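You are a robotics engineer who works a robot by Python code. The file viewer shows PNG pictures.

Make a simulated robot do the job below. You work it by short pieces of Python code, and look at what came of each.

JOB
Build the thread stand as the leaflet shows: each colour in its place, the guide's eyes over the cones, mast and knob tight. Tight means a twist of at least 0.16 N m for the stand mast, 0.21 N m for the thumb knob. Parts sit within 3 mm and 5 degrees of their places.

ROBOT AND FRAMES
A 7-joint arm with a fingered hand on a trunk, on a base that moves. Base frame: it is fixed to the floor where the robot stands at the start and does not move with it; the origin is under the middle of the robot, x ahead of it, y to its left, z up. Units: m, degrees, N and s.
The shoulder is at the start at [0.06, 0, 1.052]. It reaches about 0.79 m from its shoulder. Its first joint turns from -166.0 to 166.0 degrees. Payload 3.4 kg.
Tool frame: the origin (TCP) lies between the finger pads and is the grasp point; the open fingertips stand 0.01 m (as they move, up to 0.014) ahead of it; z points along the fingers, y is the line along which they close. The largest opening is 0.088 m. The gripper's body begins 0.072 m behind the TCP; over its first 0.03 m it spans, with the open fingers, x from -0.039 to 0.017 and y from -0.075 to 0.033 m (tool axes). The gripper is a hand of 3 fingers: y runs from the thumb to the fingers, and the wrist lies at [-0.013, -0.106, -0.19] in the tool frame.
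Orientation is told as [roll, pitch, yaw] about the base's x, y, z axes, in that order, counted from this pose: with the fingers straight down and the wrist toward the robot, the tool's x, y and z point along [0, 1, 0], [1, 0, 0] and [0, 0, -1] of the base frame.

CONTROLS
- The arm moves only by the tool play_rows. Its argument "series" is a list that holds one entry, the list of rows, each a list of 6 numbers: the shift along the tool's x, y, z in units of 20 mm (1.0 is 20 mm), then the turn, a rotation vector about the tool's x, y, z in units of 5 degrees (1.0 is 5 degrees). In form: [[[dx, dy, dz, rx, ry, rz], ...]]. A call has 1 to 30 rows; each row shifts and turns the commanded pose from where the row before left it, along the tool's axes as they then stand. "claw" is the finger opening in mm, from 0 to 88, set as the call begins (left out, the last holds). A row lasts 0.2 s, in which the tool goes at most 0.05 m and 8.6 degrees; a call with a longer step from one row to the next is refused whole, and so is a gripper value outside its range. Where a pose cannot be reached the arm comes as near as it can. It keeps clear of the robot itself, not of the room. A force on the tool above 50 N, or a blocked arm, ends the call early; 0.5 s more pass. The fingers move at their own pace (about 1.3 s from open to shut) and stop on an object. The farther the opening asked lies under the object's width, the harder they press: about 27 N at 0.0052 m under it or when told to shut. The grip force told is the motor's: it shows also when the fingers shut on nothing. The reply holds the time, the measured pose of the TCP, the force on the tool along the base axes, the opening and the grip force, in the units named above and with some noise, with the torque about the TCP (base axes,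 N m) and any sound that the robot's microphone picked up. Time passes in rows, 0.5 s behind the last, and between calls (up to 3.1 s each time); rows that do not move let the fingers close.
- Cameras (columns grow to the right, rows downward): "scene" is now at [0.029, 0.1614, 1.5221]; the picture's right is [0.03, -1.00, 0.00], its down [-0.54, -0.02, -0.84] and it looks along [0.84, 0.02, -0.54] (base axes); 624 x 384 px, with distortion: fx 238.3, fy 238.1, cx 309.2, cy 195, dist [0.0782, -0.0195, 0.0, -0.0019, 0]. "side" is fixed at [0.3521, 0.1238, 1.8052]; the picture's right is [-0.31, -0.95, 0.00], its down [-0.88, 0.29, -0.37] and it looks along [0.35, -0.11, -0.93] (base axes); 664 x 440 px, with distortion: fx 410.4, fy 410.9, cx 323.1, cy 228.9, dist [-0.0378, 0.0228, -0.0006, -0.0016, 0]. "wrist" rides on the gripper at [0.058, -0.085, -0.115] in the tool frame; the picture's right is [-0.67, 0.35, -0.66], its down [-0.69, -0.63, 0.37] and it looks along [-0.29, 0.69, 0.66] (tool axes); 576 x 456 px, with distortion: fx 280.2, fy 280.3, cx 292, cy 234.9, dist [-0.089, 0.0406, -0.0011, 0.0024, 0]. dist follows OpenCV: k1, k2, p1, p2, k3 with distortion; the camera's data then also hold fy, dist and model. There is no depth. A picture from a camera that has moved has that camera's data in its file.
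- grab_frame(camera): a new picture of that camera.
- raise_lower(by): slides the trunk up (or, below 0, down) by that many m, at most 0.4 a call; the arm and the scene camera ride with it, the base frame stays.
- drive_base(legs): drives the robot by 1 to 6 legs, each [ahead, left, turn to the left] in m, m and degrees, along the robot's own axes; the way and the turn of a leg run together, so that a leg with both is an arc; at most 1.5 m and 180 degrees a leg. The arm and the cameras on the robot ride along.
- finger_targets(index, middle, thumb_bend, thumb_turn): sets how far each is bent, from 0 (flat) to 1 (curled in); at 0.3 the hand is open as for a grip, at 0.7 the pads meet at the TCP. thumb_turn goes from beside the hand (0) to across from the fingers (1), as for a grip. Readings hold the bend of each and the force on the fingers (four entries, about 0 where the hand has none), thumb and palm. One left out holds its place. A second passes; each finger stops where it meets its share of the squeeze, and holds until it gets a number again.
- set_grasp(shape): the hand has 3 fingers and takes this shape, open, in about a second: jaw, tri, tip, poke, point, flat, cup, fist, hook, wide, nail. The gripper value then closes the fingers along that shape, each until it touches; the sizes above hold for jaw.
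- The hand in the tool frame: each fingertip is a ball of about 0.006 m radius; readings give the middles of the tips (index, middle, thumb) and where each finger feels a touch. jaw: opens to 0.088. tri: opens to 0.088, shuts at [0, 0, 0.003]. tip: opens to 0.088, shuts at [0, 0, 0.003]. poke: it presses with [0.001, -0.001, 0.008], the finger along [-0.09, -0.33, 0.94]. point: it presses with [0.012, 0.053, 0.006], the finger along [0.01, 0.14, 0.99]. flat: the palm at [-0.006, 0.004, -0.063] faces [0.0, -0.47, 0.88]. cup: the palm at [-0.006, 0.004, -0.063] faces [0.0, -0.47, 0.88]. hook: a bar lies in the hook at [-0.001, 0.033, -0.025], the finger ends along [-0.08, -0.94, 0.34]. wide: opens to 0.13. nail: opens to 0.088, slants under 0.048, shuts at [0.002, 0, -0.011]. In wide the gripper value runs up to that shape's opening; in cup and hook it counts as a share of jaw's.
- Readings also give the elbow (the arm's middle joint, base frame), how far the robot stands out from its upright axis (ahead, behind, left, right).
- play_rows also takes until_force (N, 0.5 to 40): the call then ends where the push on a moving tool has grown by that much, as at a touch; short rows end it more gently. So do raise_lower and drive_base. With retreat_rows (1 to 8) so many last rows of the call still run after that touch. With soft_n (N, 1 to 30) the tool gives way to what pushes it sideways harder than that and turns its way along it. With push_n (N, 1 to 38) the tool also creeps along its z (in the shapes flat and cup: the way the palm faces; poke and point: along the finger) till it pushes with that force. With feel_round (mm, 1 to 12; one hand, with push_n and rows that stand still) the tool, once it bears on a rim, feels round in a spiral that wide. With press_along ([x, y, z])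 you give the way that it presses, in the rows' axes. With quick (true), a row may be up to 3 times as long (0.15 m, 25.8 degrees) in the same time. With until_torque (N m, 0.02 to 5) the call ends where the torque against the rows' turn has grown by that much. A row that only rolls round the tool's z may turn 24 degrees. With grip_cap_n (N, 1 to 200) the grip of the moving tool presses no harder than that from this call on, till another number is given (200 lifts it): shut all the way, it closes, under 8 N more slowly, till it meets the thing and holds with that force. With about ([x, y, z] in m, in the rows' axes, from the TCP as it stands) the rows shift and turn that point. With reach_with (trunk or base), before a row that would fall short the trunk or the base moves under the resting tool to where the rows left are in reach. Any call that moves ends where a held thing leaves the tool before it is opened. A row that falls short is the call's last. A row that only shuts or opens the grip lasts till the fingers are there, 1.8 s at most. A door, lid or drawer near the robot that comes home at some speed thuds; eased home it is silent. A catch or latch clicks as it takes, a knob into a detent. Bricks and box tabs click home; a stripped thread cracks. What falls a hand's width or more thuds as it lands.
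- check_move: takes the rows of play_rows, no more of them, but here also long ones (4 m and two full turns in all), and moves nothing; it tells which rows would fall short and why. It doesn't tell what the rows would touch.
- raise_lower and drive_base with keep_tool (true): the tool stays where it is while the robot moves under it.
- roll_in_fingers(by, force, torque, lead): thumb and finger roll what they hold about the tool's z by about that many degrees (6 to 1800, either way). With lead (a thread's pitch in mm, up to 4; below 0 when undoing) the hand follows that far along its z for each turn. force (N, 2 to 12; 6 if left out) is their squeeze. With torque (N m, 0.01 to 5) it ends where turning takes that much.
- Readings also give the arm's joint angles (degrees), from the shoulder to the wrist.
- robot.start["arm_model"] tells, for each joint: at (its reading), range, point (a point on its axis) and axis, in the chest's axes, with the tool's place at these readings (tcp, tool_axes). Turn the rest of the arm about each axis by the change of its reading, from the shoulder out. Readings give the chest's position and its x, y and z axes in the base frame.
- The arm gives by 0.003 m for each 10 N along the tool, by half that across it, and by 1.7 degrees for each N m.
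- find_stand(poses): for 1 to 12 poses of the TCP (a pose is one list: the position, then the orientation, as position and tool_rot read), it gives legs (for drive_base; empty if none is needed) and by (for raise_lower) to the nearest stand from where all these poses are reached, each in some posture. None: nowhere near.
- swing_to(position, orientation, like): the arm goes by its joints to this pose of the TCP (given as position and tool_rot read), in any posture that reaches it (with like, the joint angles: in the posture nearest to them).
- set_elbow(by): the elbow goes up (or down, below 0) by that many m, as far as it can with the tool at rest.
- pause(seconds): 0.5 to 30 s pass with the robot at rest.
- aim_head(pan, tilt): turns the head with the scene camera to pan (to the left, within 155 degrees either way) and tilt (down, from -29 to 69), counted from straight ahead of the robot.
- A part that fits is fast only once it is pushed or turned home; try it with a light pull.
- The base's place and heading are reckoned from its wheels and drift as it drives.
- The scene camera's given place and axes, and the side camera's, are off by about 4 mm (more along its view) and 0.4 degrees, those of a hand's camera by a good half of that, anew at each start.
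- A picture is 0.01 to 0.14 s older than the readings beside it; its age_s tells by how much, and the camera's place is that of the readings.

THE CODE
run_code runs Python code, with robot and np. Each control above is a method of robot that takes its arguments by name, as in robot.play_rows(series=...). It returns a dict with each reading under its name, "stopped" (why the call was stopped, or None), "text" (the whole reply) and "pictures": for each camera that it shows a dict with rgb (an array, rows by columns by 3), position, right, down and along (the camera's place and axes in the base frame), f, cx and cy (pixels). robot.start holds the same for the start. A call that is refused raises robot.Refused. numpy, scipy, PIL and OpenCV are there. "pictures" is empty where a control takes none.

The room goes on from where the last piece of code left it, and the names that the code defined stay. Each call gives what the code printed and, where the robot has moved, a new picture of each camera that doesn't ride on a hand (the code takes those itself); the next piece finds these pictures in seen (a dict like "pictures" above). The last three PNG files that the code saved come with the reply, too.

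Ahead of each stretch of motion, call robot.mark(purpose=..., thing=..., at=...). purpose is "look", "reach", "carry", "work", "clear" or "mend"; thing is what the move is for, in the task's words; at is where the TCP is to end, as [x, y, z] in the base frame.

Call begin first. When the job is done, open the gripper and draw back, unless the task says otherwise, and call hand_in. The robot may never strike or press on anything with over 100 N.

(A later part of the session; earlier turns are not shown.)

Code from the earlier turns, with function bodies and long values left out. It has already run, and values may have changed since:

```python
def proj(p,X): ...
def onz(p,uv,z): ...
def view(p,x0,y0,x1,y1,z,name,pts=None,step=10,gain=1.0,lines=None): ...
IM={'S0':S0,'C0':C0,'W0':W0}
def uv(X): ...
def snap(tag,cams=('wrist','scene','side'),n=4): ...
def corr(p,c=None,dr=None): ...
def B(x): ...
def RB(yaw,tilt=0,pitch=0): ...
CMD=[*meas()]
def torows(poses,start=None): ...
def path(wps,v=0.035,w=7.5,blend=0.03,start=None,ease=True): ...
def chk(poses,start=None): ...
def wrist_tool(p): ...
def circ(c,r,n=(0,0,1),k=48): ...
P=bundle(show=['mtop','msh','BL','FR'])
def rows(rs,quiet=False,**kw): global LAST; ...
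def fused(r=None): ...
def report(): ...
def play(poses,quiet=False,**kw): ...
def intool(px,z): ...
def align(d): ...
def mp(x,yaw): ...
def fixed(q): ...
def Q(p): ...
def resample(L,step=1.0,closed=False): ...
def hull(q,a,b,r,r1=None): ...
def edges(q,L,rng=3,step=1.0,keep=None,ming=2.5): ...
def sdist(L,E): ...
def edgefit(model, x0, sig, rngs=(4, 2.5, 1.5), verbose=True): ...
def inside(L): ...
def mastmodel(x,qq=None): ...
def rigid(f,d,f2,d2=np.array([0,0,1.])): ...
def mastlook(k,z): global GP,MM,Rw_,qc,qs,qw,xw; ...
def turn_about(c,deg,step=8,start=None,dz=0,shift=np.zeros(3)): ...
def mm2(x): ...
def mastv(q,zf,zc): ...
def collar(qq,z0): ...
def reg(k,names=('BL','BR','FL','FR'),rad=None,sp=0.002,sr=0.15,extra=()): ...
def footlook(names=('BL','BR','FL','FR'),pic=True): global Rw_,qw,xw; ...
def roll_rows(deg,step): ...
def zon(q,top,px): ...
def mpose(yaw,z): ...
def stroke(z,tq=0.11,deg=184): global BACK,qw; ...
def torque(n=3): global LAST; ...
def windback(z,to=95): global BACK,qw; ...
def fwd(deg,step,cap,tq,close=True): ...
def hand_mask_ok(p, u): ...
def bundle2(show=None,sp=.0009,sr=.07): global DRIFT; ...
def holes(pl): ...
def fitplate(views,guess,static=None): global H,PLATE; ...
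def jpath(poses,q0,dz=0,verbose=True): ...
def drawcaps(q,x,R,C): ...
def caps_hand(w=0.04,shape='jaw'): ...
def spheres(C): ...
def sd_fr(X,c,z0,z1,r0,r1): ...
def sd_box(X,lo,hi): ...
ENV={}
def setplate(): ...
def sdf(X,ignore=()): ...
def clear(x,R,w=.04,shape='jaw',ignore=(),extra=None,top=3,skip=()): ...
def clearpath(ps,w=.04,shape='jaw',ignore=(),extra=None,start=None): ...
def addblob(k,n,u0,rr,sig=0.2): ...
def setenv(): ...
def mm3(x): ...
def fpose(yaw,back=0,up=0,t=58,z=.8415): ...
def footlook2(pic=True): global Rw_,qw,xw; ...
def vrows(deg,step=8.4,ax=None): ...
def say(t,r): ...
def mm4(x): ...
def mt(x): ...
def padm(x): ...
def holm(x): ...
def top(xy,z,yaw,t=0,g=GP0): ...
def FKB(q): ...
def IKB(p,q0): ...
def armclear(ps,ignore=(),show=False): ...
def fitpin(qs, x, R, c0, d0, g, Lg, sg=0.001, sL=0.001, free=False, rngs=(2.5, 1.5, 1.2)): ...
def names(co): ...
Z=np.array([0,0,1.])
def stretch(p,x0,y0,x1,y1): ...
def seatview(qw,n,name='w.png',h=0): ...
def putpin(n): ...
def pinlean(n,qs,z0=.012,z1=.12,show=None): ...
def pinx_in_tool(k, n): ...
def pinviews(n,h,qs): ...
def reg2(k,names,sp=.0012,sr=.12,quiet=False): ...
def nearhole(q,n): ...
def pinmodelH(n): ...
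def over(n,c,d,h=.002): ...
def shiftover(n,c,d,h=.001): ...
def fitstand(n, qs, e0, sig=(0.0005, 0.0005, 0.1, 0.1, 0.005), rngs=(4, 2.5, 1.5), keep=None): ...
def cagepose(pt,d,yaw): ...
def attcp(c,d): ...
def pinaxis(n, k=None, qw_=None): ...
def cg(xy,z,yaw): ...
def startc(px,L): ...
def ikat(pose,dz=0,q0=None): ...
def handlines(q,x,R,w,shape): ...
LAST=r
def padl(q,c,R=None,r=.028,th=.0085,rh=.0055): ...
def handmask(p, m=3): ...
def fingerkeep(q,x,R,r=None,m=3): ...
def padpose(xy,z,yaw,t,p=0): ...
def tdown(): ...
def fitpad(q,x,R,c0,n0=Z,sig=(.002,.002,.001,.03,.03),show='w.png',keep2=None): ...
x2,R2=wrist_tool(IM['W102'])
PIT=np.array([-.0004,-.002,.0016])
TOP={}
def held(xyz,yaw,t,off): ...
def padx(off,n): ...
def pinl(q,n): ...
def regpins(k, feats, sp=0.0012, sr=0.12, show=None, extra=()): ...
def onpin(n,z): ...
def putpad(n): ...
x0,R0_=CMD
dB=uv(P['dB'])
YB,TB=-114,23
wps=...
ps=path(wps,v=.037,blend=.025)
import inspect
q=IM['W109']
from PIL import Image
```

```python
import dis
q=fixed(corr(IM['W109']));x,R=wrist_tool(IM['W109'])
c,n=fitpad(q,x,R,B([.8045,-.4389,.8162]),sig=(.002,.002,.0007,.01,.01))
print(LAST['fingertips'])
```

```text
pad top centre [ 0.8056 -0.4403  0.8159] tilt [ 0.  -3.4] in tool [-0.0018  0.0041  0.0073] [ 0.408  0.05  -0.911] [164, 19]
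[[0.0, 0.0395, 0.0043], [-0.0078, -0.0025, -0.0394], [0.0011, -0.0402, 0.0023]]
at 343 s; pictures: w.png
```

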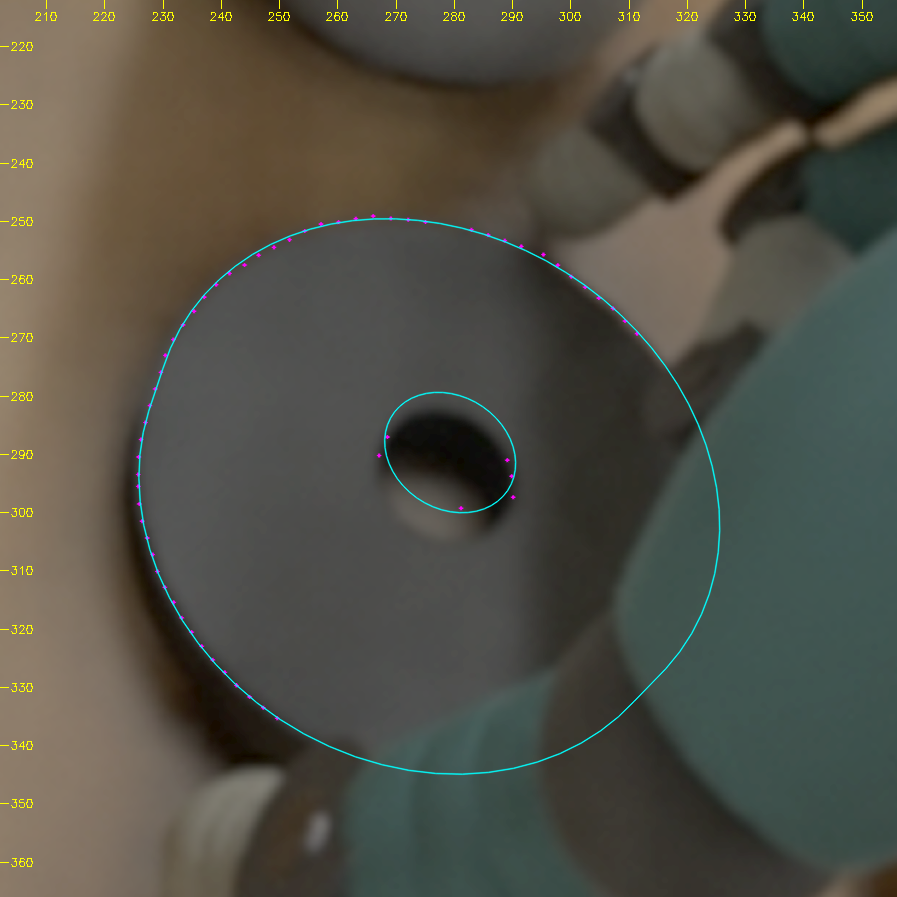

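```python
def fitpad(q,x,R,c0,n0=Z,sig=(.002,.002,.001,.03,.03),show='w.png',keep2=None):
    k=fingerkeep(q,x,R);kk=k if keep2 is None else (lambda u:k(u) and keep2(u))
    a=np.cross(n0,[1,0,0]);a/=np.linalg.norm(a);b=np.cross(n0,a)
    def un(e): n=n0+a*e[3]+b*e[4];return c0+e[:3],n/np.linalg.norm(n)
    def model(e):
        c,n=un(e);return [(q,hull(q,c-n*.0081,c-n*.0004,.0286),kk,1),(q,proj(q,circ(c,.0066,n)),kk,1)]
    e,E=edgefit(model,np.zeros(5),np.array(sig),rngs=(3,2,1.2),verbose=False);c,n=un(e)
    print('pad top centre',uv(c),'tilt',np.degrees(uv(n)[:2]).round(1),'in tool',(R.T@(c-x)).round(4),(R.T@n).round(3),[len(i) for i in E])
    if show:
        u=proj(q,c)[0];h=.036/np.linalg.norm(c-q['position'])*q['f']*1.2
        view(q,u[0]-h,u[1]-h,u[0]+h,u[1]+h,450/h,show,gain=1.6,lines=[m[1] for m in model(e)],pts=np.vstack(E)[::3])
    return c,n
c0=onz(q,[279,293.5],.8162);print(uv(c0))
c,n=fitpad(q,x,R,c0,sig=(.001,.001,.001,.005,.005))
```

```text
[ 0.8059 -0.4375  0.8162]
pad top centre [ 0.8062 -0.4375  0.8162] tilt [0.5 1.4] in tool [-0.0022  0.0013  0.0067] [ 0.386 -0.03  -0.922] [142, 67]
at 343 s; pictures: w.png
```

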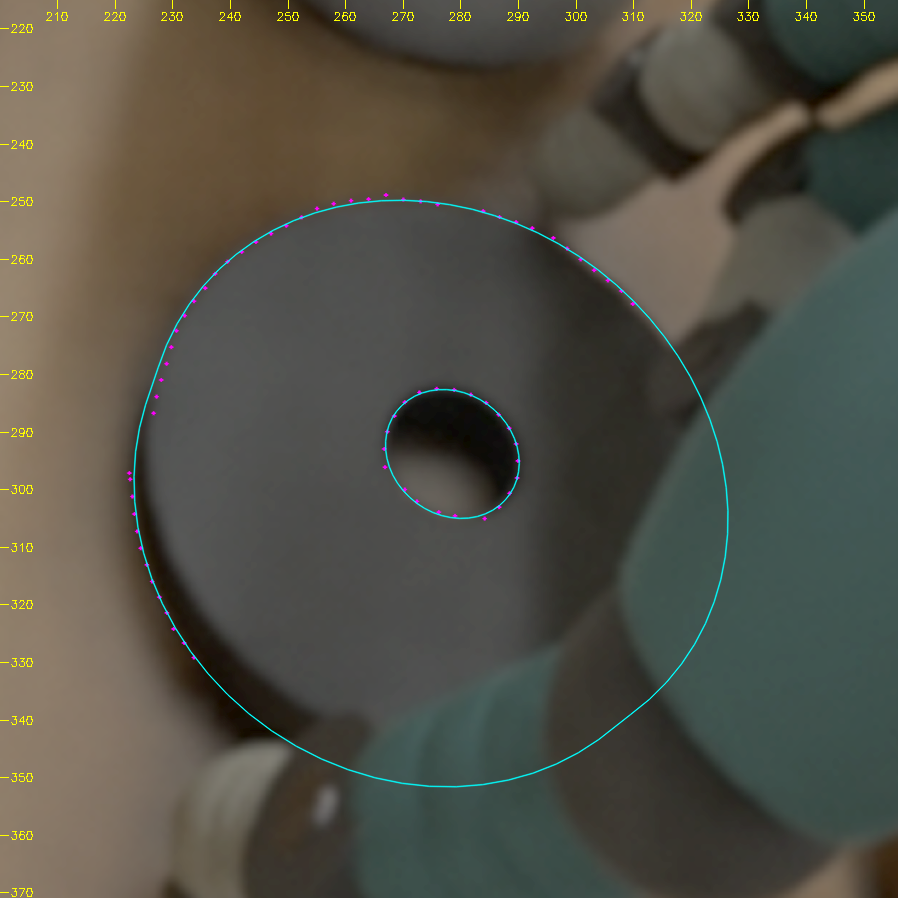

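```python
def pinchpad(c,x,R,name,tag):
    d=c-(x+R@np.array([.0003,0,.002]));d[2]=0;print('corr',uv(d))
    x0,R0=CMD
    ps=[(x0+d*min(1,k/1.5)-Z*.0022*k,R0) for k in (1,2,3,4,5)]
    robot.mark(purpose='reach',thing=name,at=[float(v) for v in (x0+d-Z*.005)])
    r=play(ps,until_force=2)
    if not r['stopped']: print('NO TOUCH');return
    r=rows([[0]*6]*7,claw=0,grip_cap_n=5,push_n=3,press_along=tdown())
    snap(tag,('wrist',))
    q=fixed(corr(IM['W%d'%tag]));x,R=wrist_tool(IM['W%d'%tag])
    return fitpad(q,x,R,c,sig=(.0015,.0015,.001,.01,.01))
res=pinchpad(c,x,R,'second felt pad',110)
```

```text
corr [-0.001 -0.001  0.   ]
t 344.9 uv [ 0.8041 -0.4378  0.818 ] rot [  22.8    0.3 -113.7] F [0.6 0.6 1.2] T [-0.018  0.008  0.01 ] w 0.0669 gf 0.1 ff [1.2, 0.0, 0.0, 0.0, 0.2, 0.1] q [-11.8, 52.3, -37.2, 61.4, -14.0, 62.0, 116.9] stopped: stopped in row 5: the force on the tool changed by as much as was asked; the commanded pose now lies on the row's line, as far along as the tool got
   | touch: [[-0.0046, 0.0434, 0.0076], -, -]
   | joints allow a turn about the tool's z of: [20.0, -200.0]
   | stopped in row 5: the force on the tool changed by as much as was asked; the commanded pose now lies on the row's line, as far along as the tool got
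    cam [ 0.8028 -0.4391  0.8162] [  22.79    0.32 -113.63]    fk [ 0.8048 -0.4392  0.8177] [  22.84    0.25 -113.57]    fused [ 0.8039 -0.4387  0.8173] [  22.81    0.29 -113.64]
    aim [ 0.8048 -0.4379  0.8118]
t 347.0 uv [ 0.8045 -0.4375  0.8184] rot [  22.8    0.3 -113.7] F [0.3 0.7 2.4] T [ 0.005 -0.013  0.03 ] w 0.0526 gf 5.1 ff [4.9, 0.0, 0.0, 0.0, 4.9, 0.1] q [-11.7, 52.4, -37.1, 61.2, -13.9, 62.2, 116.9] stopped: None
   | mean force: [0.11, -0.22, 3.31]
   | touch: [[-0.0016, 0.0301, 0.0047], -, [0.0, -0.0292, 0.004]]
   | joints allow a turn about the tool's z of: [20.0, -200.0]
    cam [ 0.8032 -0.4389  0.8167] [  22.8     0.37 -113.61]    fk [ 0.8046 -0.4389  0.8175] [  22.76    0.35 -113.68]    fused [ 0.8041 -0.4384  0.8175] [  22.79    0.34 -113.67]
pad top centre [ 0.8046 -0.4394  0.8144] tilt [0.5 1.1] in tool [ 0.0005 -0.0001  0.0026] [ 0.388 -0.027 -0.921] [131, 70]
at 347 s; pictures: scene, side, w.png
```

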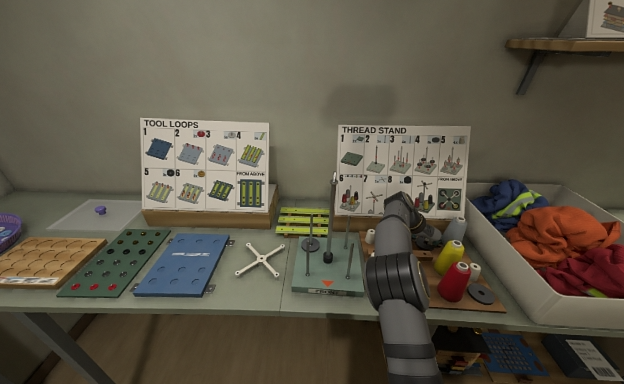

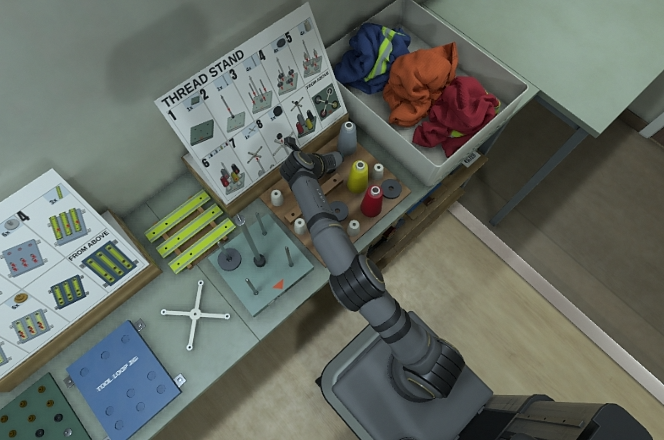

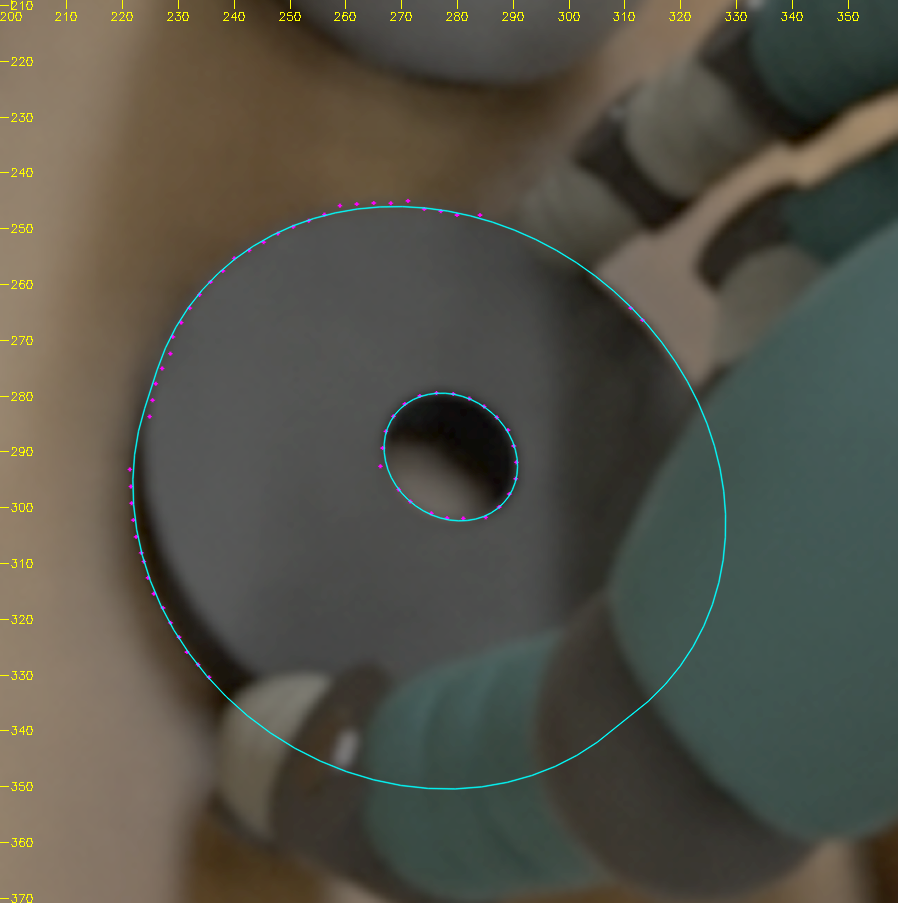

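```python
PIT=np.array([.0003,-.0006,.0023]);PN=np.array([.388,0,-.921]);PN/=np.linalg.norm(PN)
ENV.pop('dB',None)
def lift0(n=2,s=.008):
    x0,R0=CMD;return [(x0+Z*s*k,R0) for k in range(1,n+1)]
t=uv(TOP['FL'])
l=lift0()
wps=[held([.803,-.436,.93],-112,23,PIT),held([.76,-.37,.985],-95,23,PIT),held([.645,-.19,.985],-62,23,PIT),held([.645,-.11,.985],-56,23,PIT),held([t[0],t[1],.9665],-55,23,PIT)]
ps=l+path(wps,start=l[-1],v=.04)
clearpath(ps,.055,'tip',extra=padx(PIT,PN));armclear(ps);chk(ps)
dn=[held(uv(onpin('FL',z)),-55,23,PIT) for z in (.9665,.95,.92,.89,.86,.836)]
clearpath(dn,.055,'tip',ignore=('plate',),start=dn[0]);clearpath(dn,.066,'tip',ignore=('plate',),start=dn[0]);armclear(ps+dn)
```

```text
clearance [(3.4, 'tray', 'pad', 0), (7.4, 'table', 'pad', 0), (11.0, 'leaflet', 'pad', 3), (11.7, 'pinFL', 'pad', 15), (15.4, 'grey', 'tip', 0)]
forearm [(153, 'collar', 16), (154, 'mast', 16), (180, 'pinFL', 16)] j6 61.0 78.0 end [-38.  -1.   1. 102. -43.  66. 115.] maxstep 25.0
17 every row is in reach
fingertips at the last pose, as now bent (base frame): [[0.649, 0.195, 0.964], [0.604, 0.19, 1.007], [0.594, 0.229, 0.964]]
clearance [(6.9, 'pinFL', 'mid', 2), (20.1, 'foot', 'fing', 5), (24.5, 'mast', 'fing', 5), (25.7, 'table', 'tip', 5), (50.9, 'guide', 'tip', 5)]
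clearance [(6.9, 'pinFL', 'mid', 2), (17.7, 'foot', 'fing', 5), (23.0, 'mast', 'fing', 5), (25.7, 'table', 'tip', 5), (49.2, 'guide', 'tip', 5)]
forearm [(96, 'pinFL', 22), (150, 'pinFR', 22), (153, 'mast', 22)] j6 50.0 78.0 end [-38.   7.  -0. 118. -54.  50. 136.] maxstep 25.0
at 347 s; pictures: scene, side
```

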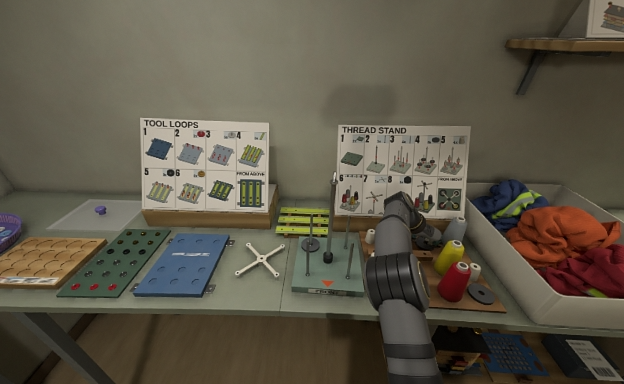

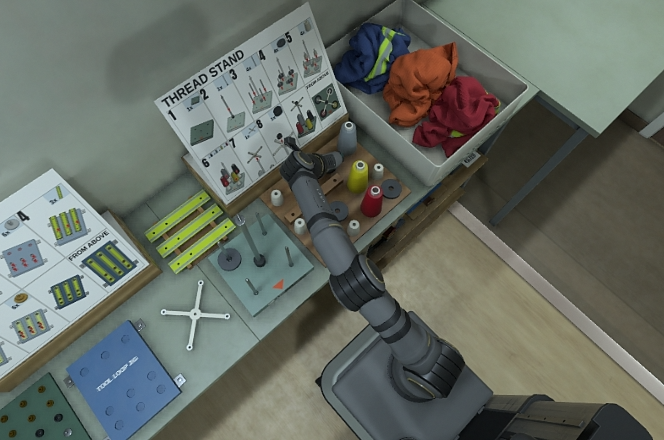

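```python
robot.mark(purpose='carry',thing='second felt pad to the front-left pin',at=[float(v) for v in dn[-1][0]])
r=play(ps)
snap(111)
q=fixed(corr(IM['W111']));x,R=wrist_tool(IM['W111'])
c,n=fitpad(q,x,R,x+R@PIT,R@PN,sig=(.0015,.0015,.001,.03,.03),show='p.png')
view(q,0,0,576,456,2,'w.png',step=20,gain=1.3,lines=sum([pinl(q,k) for k in ('FL','FR','BL','BR')],[]));
```

```text
t 351.0 uv [ 0.6535 -0.0595  0.9676] rot [ 22.7   0.1 -55.5] F [-0.5 -0.1 -0.2] T [-0.017 -0.014 -0.03 ] w 0.0529 gf 5.0 ff [4.3, 0.1, 0.0, 0.0, 4.3, 0.0] q [-53.5, 0.3, -15.2, 100.5, -42.4, 66.5, 114.8] stopped: None
   | touch: [[-0.0005, 0.029, 0.0029], -, [-0.0008, -0.0272, 0.0025]]
   | joints allow a turn about the tool's z of: [100.0, -240.0]
    cam [ 0.6534 -0.0606  0.9682] [ 22.5    0.05 -55.4 ]    fk [ 0.6542 -0.0608  0.9682] [ 22.6    0.17 -55.46]    fused [ 0.6537 -0.0603  0.968 ] [ 22.6    0.11 -55.46]
    aim [ 0.6503 -0.0635  0.9685]
pad top centre [ 0.6543 -0.0597  0.9662] tilt [-0.5  1.6] in tool [ 0.0004 -0.0002  0.0023] [ 0.391 -0.029 -0.92 ] [135, 70]
at 351 s; pictures: scene, side, p.png, w.png
```

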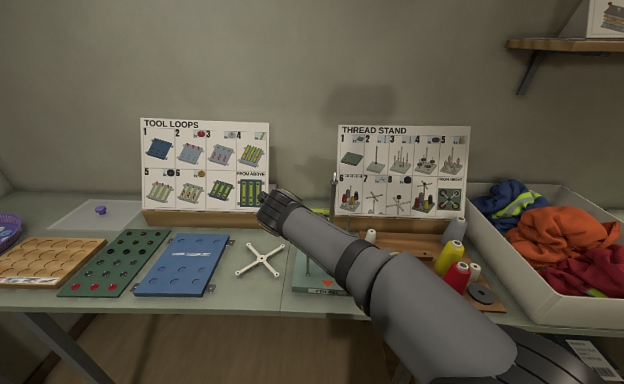

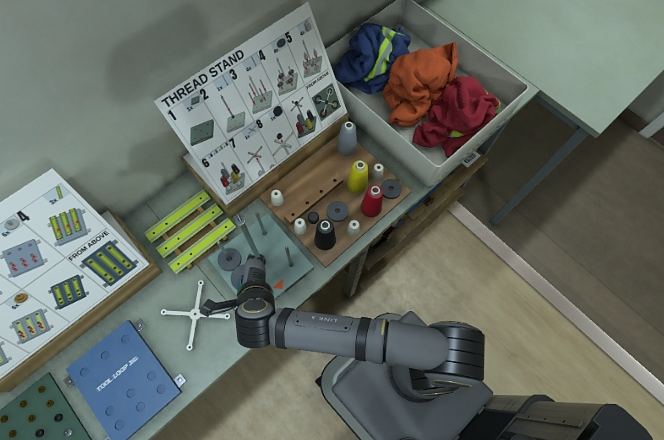

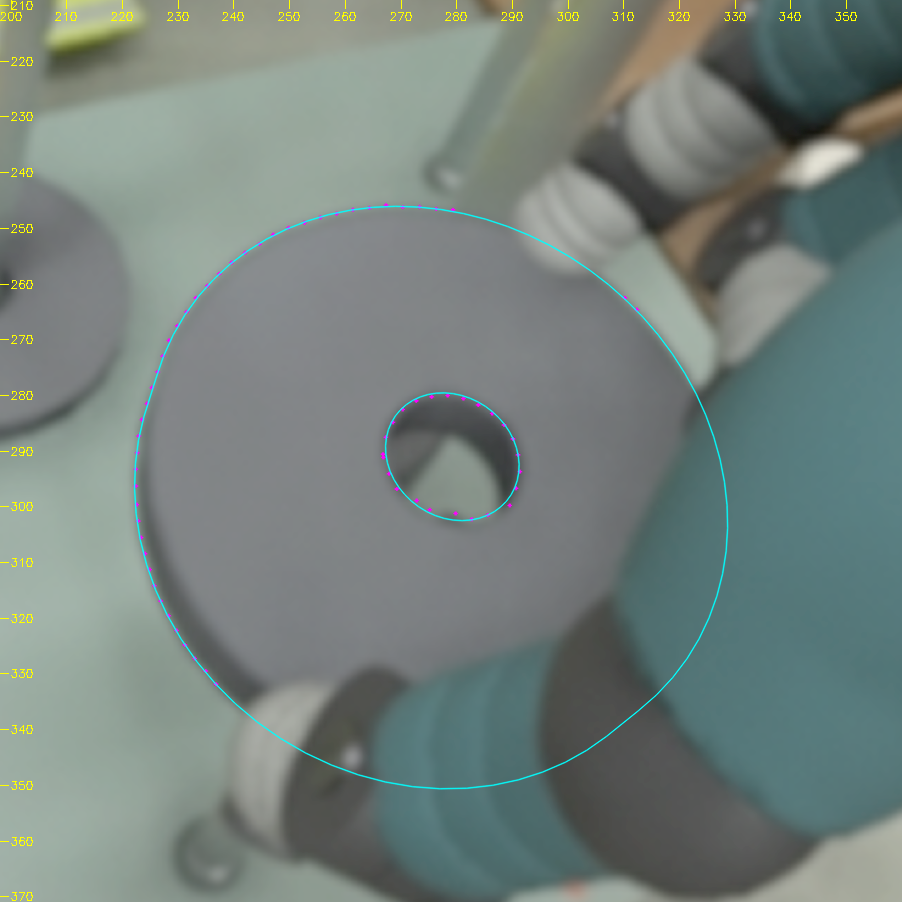

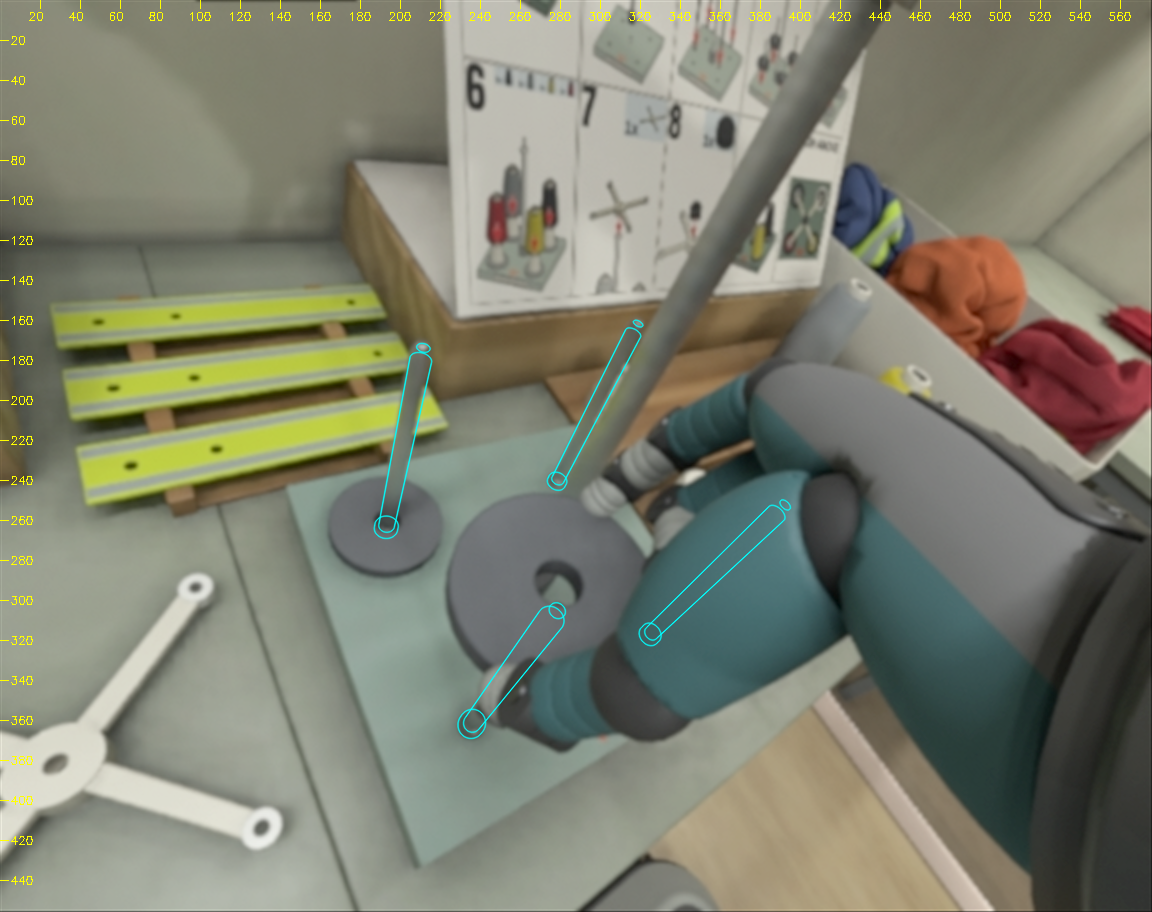

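```python
print(uv(CMD[0]),LAST['time'] if 'time' in LAST else None)
PIT=R.T@(c-x);PN=R.T@n;print(PIT,PN)
pk=inside(hull(q,c-n*.0085,c,.0305))
qq,x2,R2=regpins(111,[('c','FL'),('c','BR'),('s','BL',.015,.115),('s','BR',.01,.11),('m',.9,1.05),('o',P['BL']+[0,0,.0095],.0283)],show=(140,140,400,400),extra=(pk,))
print('pad',uv(x2+R2@PIT),'pin',uv(TOP['FL']))
```

```text
[ 0.6537 -0.0603  0.968 ] None
[ 0.0004 -0.0002  0.0023] [ 0.391  -0.0287 -0.9199]
Traceback (most recent call last):
  File "code187", line 4, in <module>
    qq,x2,R2=regpins(111,[('c','FL'),('c','BR'),('s','BL',.015,.115),('s','BR',.01,.11),('m',.9,1.05),('o',P['BL']+[0,0,.0095],.0283)],show=(140,140,400,400),extra=(pk,))
             ~~~~~~~^^^^^^^^^^^^^^^^^^^^^^^^^^^^^^^^^^^^^^^^^^^^^^^^^^^^^^^^^^^^^^^^^^^^^^^^^^^^^^^^^^^^^^^^^^^^^^^^^^^^^^^^^^^^^^^^^^^^^^^^^^^^^^^^^^^^^^^^^^^^^^^^^^^^^^
  File "code172", line 4, in regpins
    p=IM[k];q0=corr(p);x,R=wrist_tool(p);kp=fingerkeep(fixed(q0),x,R)
      ~~^^^
KeyError: 111
at 351 s; pictures: none, as the robot has not moved
```

```python
qq,x2,R2=regpins('W111',[('c','FL'),('c','BR'),('s','BL',.015,.115),('s','BR',.01,.11),('m',.9,1.05),('o',P['BL']+[0,0,.0095],.0283)],show=(140,140,400,400),extra=(pk,))
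print('pad',uv(x2+R2@PIT),'pin',uv(TOP['FL']))
```

```text
W111 shift [ 1.  -0.5 -0.2] [ 0.03 -0.05 -0.26] tool [ 0.6542 -0.0611  0.968 ] [26, 0, 59, 53, 48, 52, 132, 134, 139]
pad [ 0.6551 -0.0603  0.966 ] pin [ 0.6509 -0.0623  0.9525]
at 351 s; pictures: w.png
```

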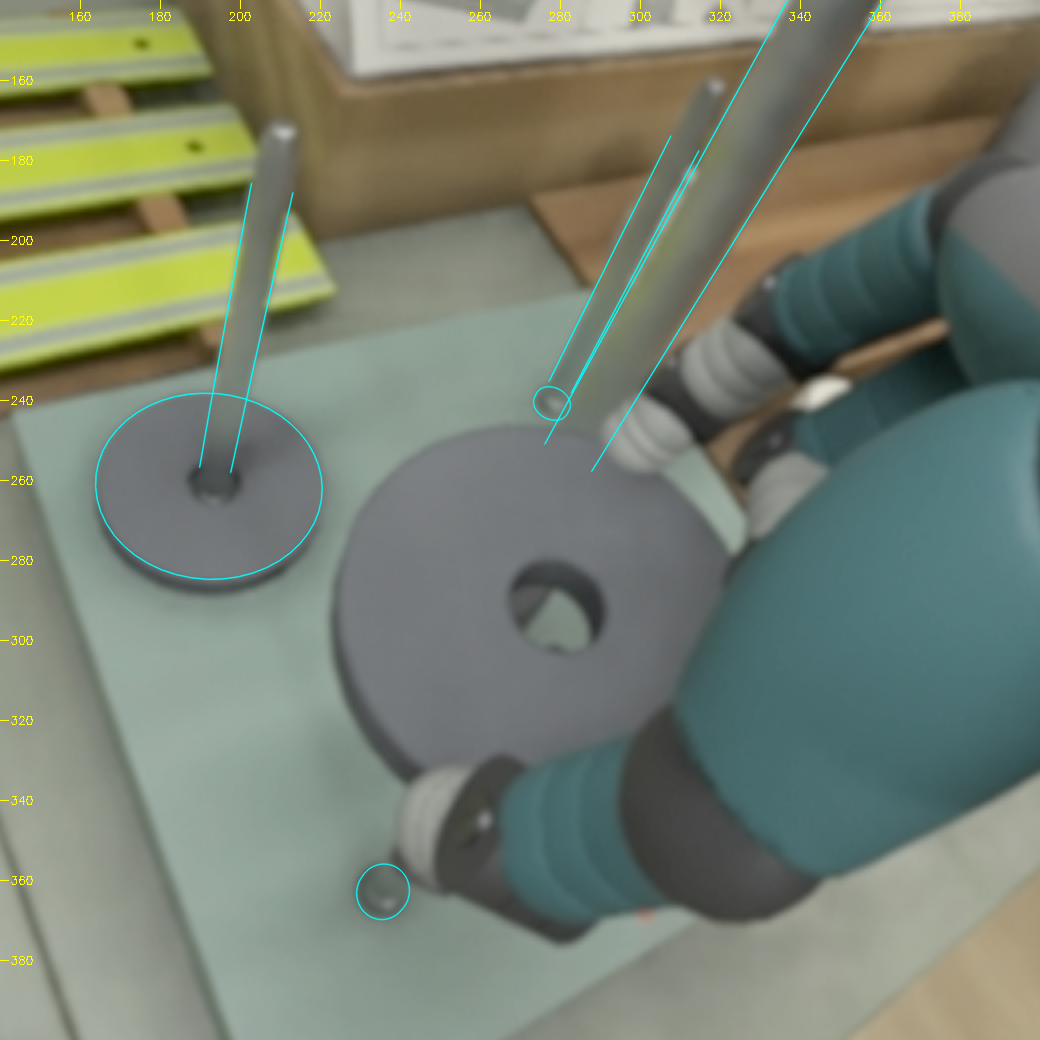

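```python
def thread(n,x2,R2,yaw,t=23,zs=(.965,.961,.954,.945,.93,.912,.894,.876,.858,.8445),f=4):
    R_=RB(yaw,t)
    ps=[(onpin(n,z)-R_@PIT,R_) for z in zs]
    return rows(torows(ps,(x2,R2)),until_force=f)
r=thread('FL',x2,R2,-55)
snap(112,('wrist',))
q=fixed(corr(IM['W112']));x,R=wrist_tool(IM['W112'])
c,n=fitpad(q,x,R,x+R@PIT,R@PN,sig=(.0015,.0015,.001,.03,.03),show='p.png')
print(uv(P['FL']))
view(q,100,100,450,420,3,'w.png',step=20,gain=1.3,lines=sum([pinl(q,k) for k in ('FL','FR','BL','BR')],[]));
```

```text
t 356.5 uv [ 0.6493 -0.0661  0.8442] rot [ 23.1  -0.4 -54.5] F [-0.2 -0.4 -1. ] T [ 0.005 -0.013 -0.01 ] w 0.0531 gf 5.0 ff [4.4, 0.1, 0.0, 0.1, 4.4, 0.0] q [-52.0, 5.7, -14.5, 118.2, -52.3, 49.2, 133.6] stopped: None
   | touch: [[-0.0009, 0.0282, 0.0029], -, [0.0012, -0.0286, 0.0023]]
   | joints allow a turn about the tool's z of: [140.0, -50.0]
    cam [ 0.6484 -0.0665  0.8447] [ 22.97  -0.38 -54.52]    fk [ 0.6492 -0.0673  0.8457] [ 23.01  -0.23 -54.65]    fused [ 0.649  -0.0666  0.8448] [ 23.03  -0.34 -54.56]
pad top centre [ 0.6496 -0.0649  0.843 ] tilt [-2.3  1.4] in tool [ 0.0011 -0.0006  0.0023] [ 0.373 -0.037 -0.927] [140, 58]
[ 0.6513 -0.063   0.825 ]
at 357 s; pictures: scene, side, p.png, w.png
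```

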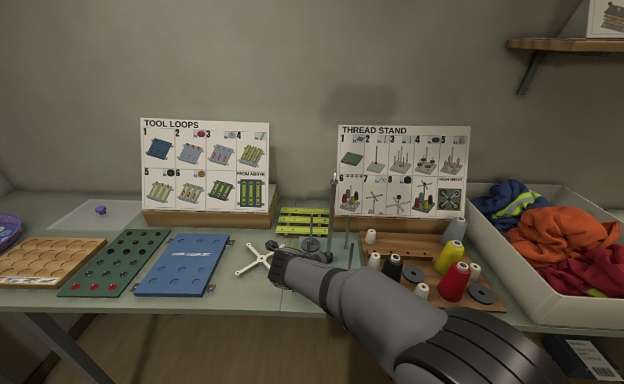

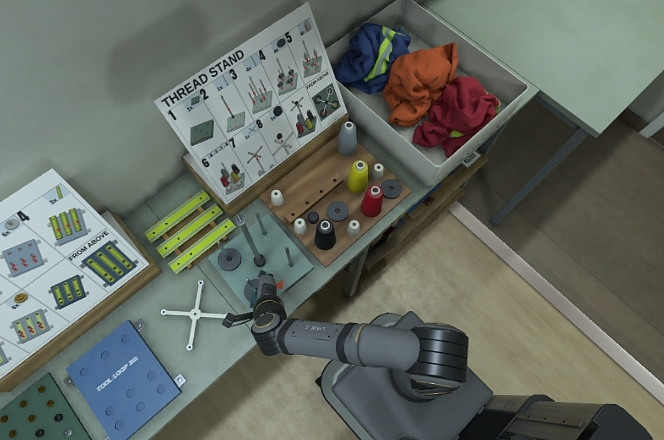

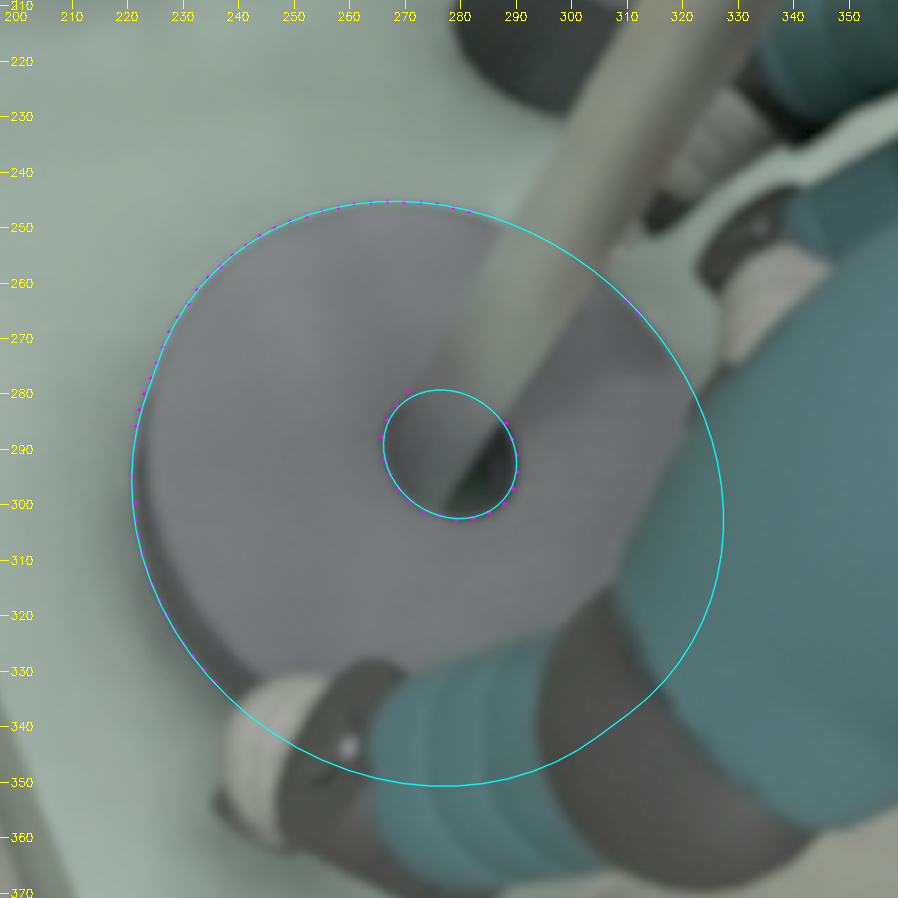

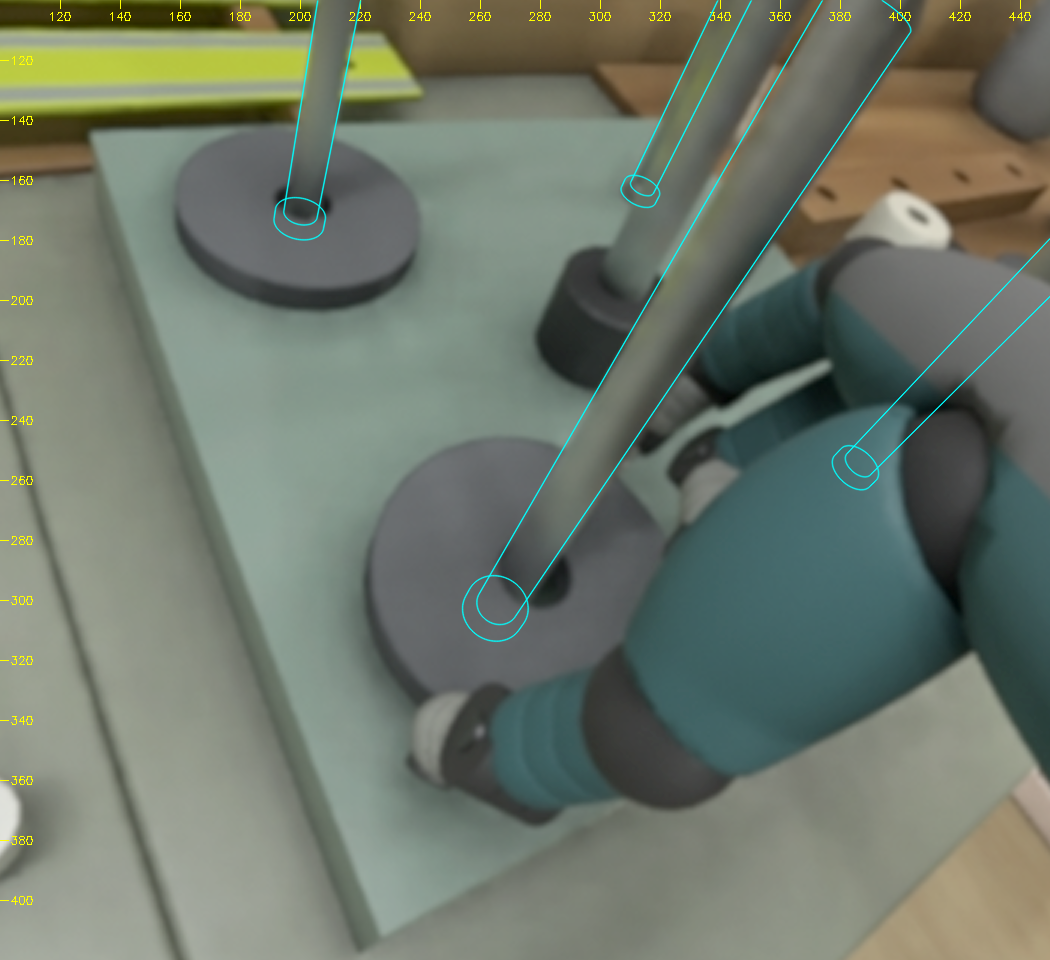

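```python
PIT=R.T@(c-x);PN=R.T@n
pk=inside(hull(q,c-n*.0085,c,.0305))
qq,x2,R2=regpins('W112',[('s','FL',.05,.115),('s','BL',.015,.115),('o',P['BL']+[0,0,.0095],.0283)],extra=())
d=onpin('FL',.835)-(x2+R2@PIT);print(uv(d));d[2]=0
x0,R0=CMD
ps=[(x0+d*min(1,k/1.5)-Z*.003*(k-.7),R0) for k in range(1,7)]
r=play(ps,until_force=3.5)
snap(113,('wrist',))
q=fixed(corr(IM['W113']));x,R=wrist_tool(IM['W113'])
c,n=fitpad(q,x,R,x+R@PIT,R@PN,sig=(.0015,.0015,.001,.03,.03),show='p.png')
```

```text
W112 shift [  1.7 -10.9  -3.2] [ 0.26 -0.38  2.98] tool [ 0.6548 -0.0745  0.8415] [93, 68, 147, 151, 178]
[-0.0046  0.0099 -0.0048]
t 357.8 uv [ 0.6468 -0.0596  0.8435] rot [ 23.1  -0.4 -54.5] F [ 1.3 -1.3 -1.5] T [-0.009  0.004  0.01 ] w 0.051 gf 5.8 ff [5.1, 0.0, 0.1, 0.1, 3.5, 0.0] q [-52.4, 6.3, -13.9, 117.8, -52.3, 49.6, 134.4] stopped: stopped in row 4: the force on the tool changed by as much as was asked; the commanded pose now lies on the row's line, as far along as the tool got
   | touch: [[-0.0001, 0.0294, 0.0033], -, [-0.0002, -0.0269, 0.0019]]
   | joints allow a turn about the tool's z of: [140.0, -50.0]
   | stopped in row 4: the force on the tool changed by as much as was asked; the commanded pose now lies on the row's line, as far along as the tool got
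    cam [ 0.6469 -0.0597  0.8426] [ -0.09   0.06 -24.1 ]    fk [ 0.6476 -0.0608  0.8441] [  0.08   0.06 -24.14]    fused [ 0.6471 -0.06    0.8434] [  7.5   -1.45 -34.03]
    aim [ 0.6444 -0.0567  0.8289]
pad top centre [ 0.6483 -0.0589  0.8412] tilt [-4.  -0.2] in tool [0.001  0.0002 0.0019] [ 0.334 -0.032 -0.942] [138, 58]
at 358 s; pictures: scene, side, p.png
```

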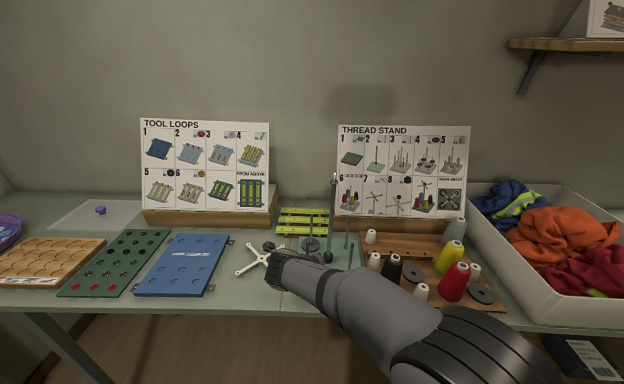

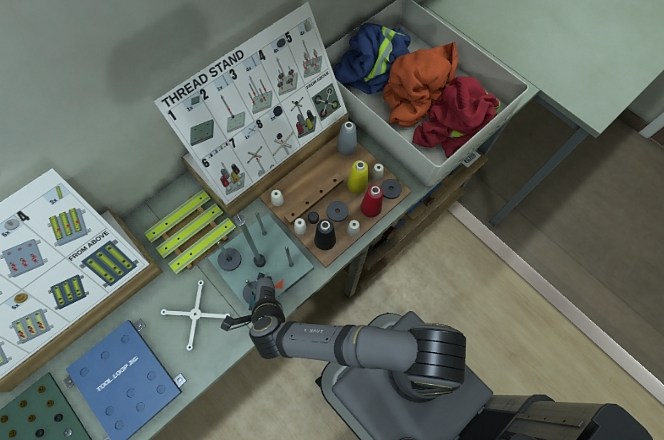

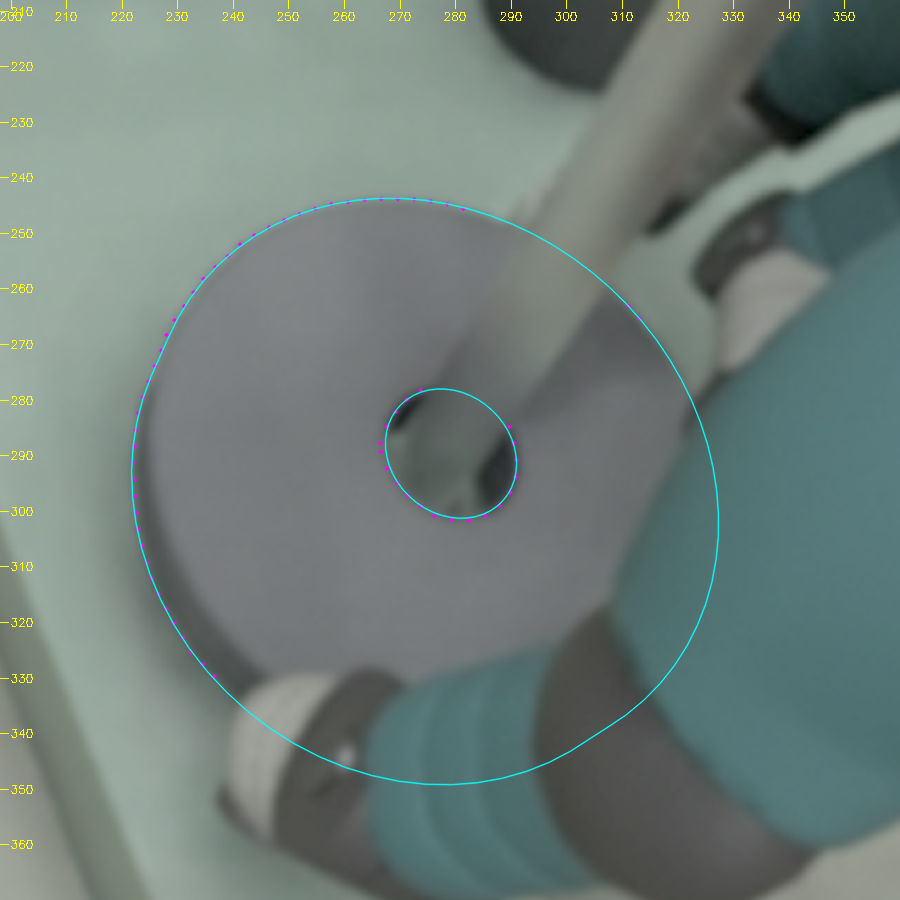

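```python
R0=np.array([[0,1.,0],[1,0,0],[0,0,-1]])
import types
used=set()
def names(co):
    s=set()
    for ins in dis.get_instructions(co):
        if ins.opname=='LOAD_GLOBAL': s.add(ins.argval)
    for k_ in co.co_consts:
        if hasattr(k_,'co_code'): s|=names(k_)
    return s
USE={}
for k_,f_ in list(globals().items()):
    if isinstance(f_,types.FunctionType) and f_.__code__.co_filename.startswith('code'):
        for nm in names(f_.__code__):
            if nm in globals() and not callable(globals()[nm]) and not isinstance(globals()[nm],types.ModuleType): USE.setdefault(nm,[]).append(k_)
for k_,v_ in USE.items(): print(k_,v_[:6])
CMD[:]=fused(LAST);report()
```

```text
robot ['grab', 'chk', 'rows', 'torque', 'pinchpad']
OBS ['add', 'bundle', 'pnp', 'reg', 'bundle2', 'addblob']
CORR ['corr', 'bundle', 'bundle2', 'fitplate']
DRIFT ['corr', 'bundle', 'bundle2']
IM ['bundle', 'snap', 'pnp', 'reg', 'footlook', 'bundle2']
U ['uv']
V ['uv']
R0 ['Rof', 'rpyof', 'Rw']
AM ['fk']
RG ['ik']
RW ['B', 'RB', 'brief', 'pnp', 'report', 'stroke']
LAST ['meas', 'fused', 'report', 'stroke', 'torque', 'footlook2']
CMD ['torows', 'path', 'rows', 'report', 'f', 'turn_about']
RCT ['wrist_tool', 'ttool', 'tcam']
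CT ['wrist_tool', 'ttool', 'tipl', 'tcam']
W3 ['ttool', 'tcam']
P ['pnp', 'reg', 'footlook', 'bundle2', 'fitplate', 'setenv']
A ['mp', 'jpath', 'FKB', 'IKB', 'armclear', 'ikat']
g ['mp']
GP ['mastmodel', 'mastlook']
qw ['mastmodel', 'mastlook', 'mm2', 'footlook', 'mm3', 'mm4']
qc ['mastmodel', 'mastlook']
qs ['mastmodel', 'mastlook']
H ['mastlook', 'mm2', 'mastv', 'collar', 'mpose', 'footlook']
Rw_ ['mastlook', 'footlook', 'over', 'shiftover', 'attcp', 'pinaxis']
xw ['mastlook', 'footlook', 'over', 'shiftover', 'attcp', 'pinaxis']
GOFF ['mpose', 'stroke', 'windback', 'fwd']
K ['footlook', 'stroke', 'windback', 'footlook2']
qq ['m3']
BACK ['stroke', 'windback']
HS ['holes']
PZ ['holes', 'fitplate', 'setplate']
PLATE ['fitplate']
ch ['jpath', 'FKB', 'IKB', 'armclear', 'ikat']
WC ['caps_hand', 'ikat']
AX ['caps_hand']
ENV ['setplate', 'sdf', 'setenv', 'putpin', 'putpad']
GF ['fpose', 'say']
TZ ['setenv']
AXD ['vrows']
qc1 ['mt']
qs0 ['mt']
q3 ['mt', 'padm']
q4 ['mt', 'padm']
q0 ['mt', 'holm']
q36 ['padm']
q17 ['holm']
q20 ['holm']
q22 ['holm']
q1 ['holm']
SPL ['fitpin', '_pm', 'over', 'shiftover']
PIN ['pinx_in_tool']
Z ['pinx_in_tool', 'cagepose', 'cg', 'padl', 'tdown', 'pinchpad']
HR ['reg2']
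GC ['cagepose']
DT ['cagepose']
G ['startc']
QN ['ikat']
TOP ['pinl', 'regpins', 'onpin']
PIT ['thread']
    cam [ 0.6469 -0.0597  0.8426] [ 22.93  -0.33 -54.45]    fk [ 0.6476 -0.0608  0.8441] [ 23.07  -0.25 -54.49]    fused [ 0.6471 -0.06    0.8434] [ 23.03  -0.33 -54.48]
at 358 s; pictures: none, as the robot has not moved
```

```python
def nudge(d,step=.003,n=6,**kw):
    xa,Ra=CMD
    return play([(xa+B(d)*min(1,k/1.3)-Z*step*(k-.7),Ra) for k in range(1,n+1)],**kw)
def lookpad(tag):
    global PIT,PN
    snap(tag,('wrist',))
    q=fixed(corr(IM['W%d'%tag]));x,R=wrist_tool(IM['W%d'%tag])
    c,n=fitpad(q,x,R,x+R@PIT,R@PN,sig=(.0015,.0015,.001,.03,.03),show='p.png')
    PIT=R.T@(c-x);PN=R.T@n
    return q,x,R,c,n
r=nudge([.0019,-.003,0],step=.0027,n=6,until_force=4)
q,x,R,c,n=lookpad(114)
```

```text
t 359.5 uv [ 0.649  -0.062   0.8359] rot [ 23.1  -0.3 -54.5] F [-0.1 -0.2  1.4] T [-0.001  0.022 -0.01 ] w 0.0518 gf 5.0 ff [5.5, 0.1, 0.1, 0.0, 5.5, 0.1] q [-52.0, 7.1, -14.1, 118.3, -52.9, 48.3, 135.3] stopped: stopped in row 6: the force on the tool changed by as much as was asked; the commanded pose now lies on the row's line, as far along as the tool got
   | touch: [[-0.0002, 0.0287, 0.0029], -, [-0.0004, -0.0291, 0.0034]]
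   | joints allow a turn about the tool's z of: [140.0, -50.0]
   | stopped in row 6: the force on the tool changed by as much as was asked; the commanded pose now lies on the row's line, as far along as the tool got
    cam [ 0.6491 -0.0628  0.8355] [ 23.    -0.18 -54.4 ]    fk [ 0.6493 -0.0631  0.837 ] [ 23.12  -0.12 -54.56]    fused [ 0.6492 -0.0627  0.8362] [ 23.07  -0.2  -54.49]
    aim [ 0.649  -0.063   0.8291]
pad top centre [ 0.6505 -0.0616  0.8347] tilt [-3.3 -0.2] in tool [ 0.0013 -0.0002  0.0015] [ 0.346 -0.028 -0.938] [141, 56]
at 360 s; pictures: scene, side, p.png
```

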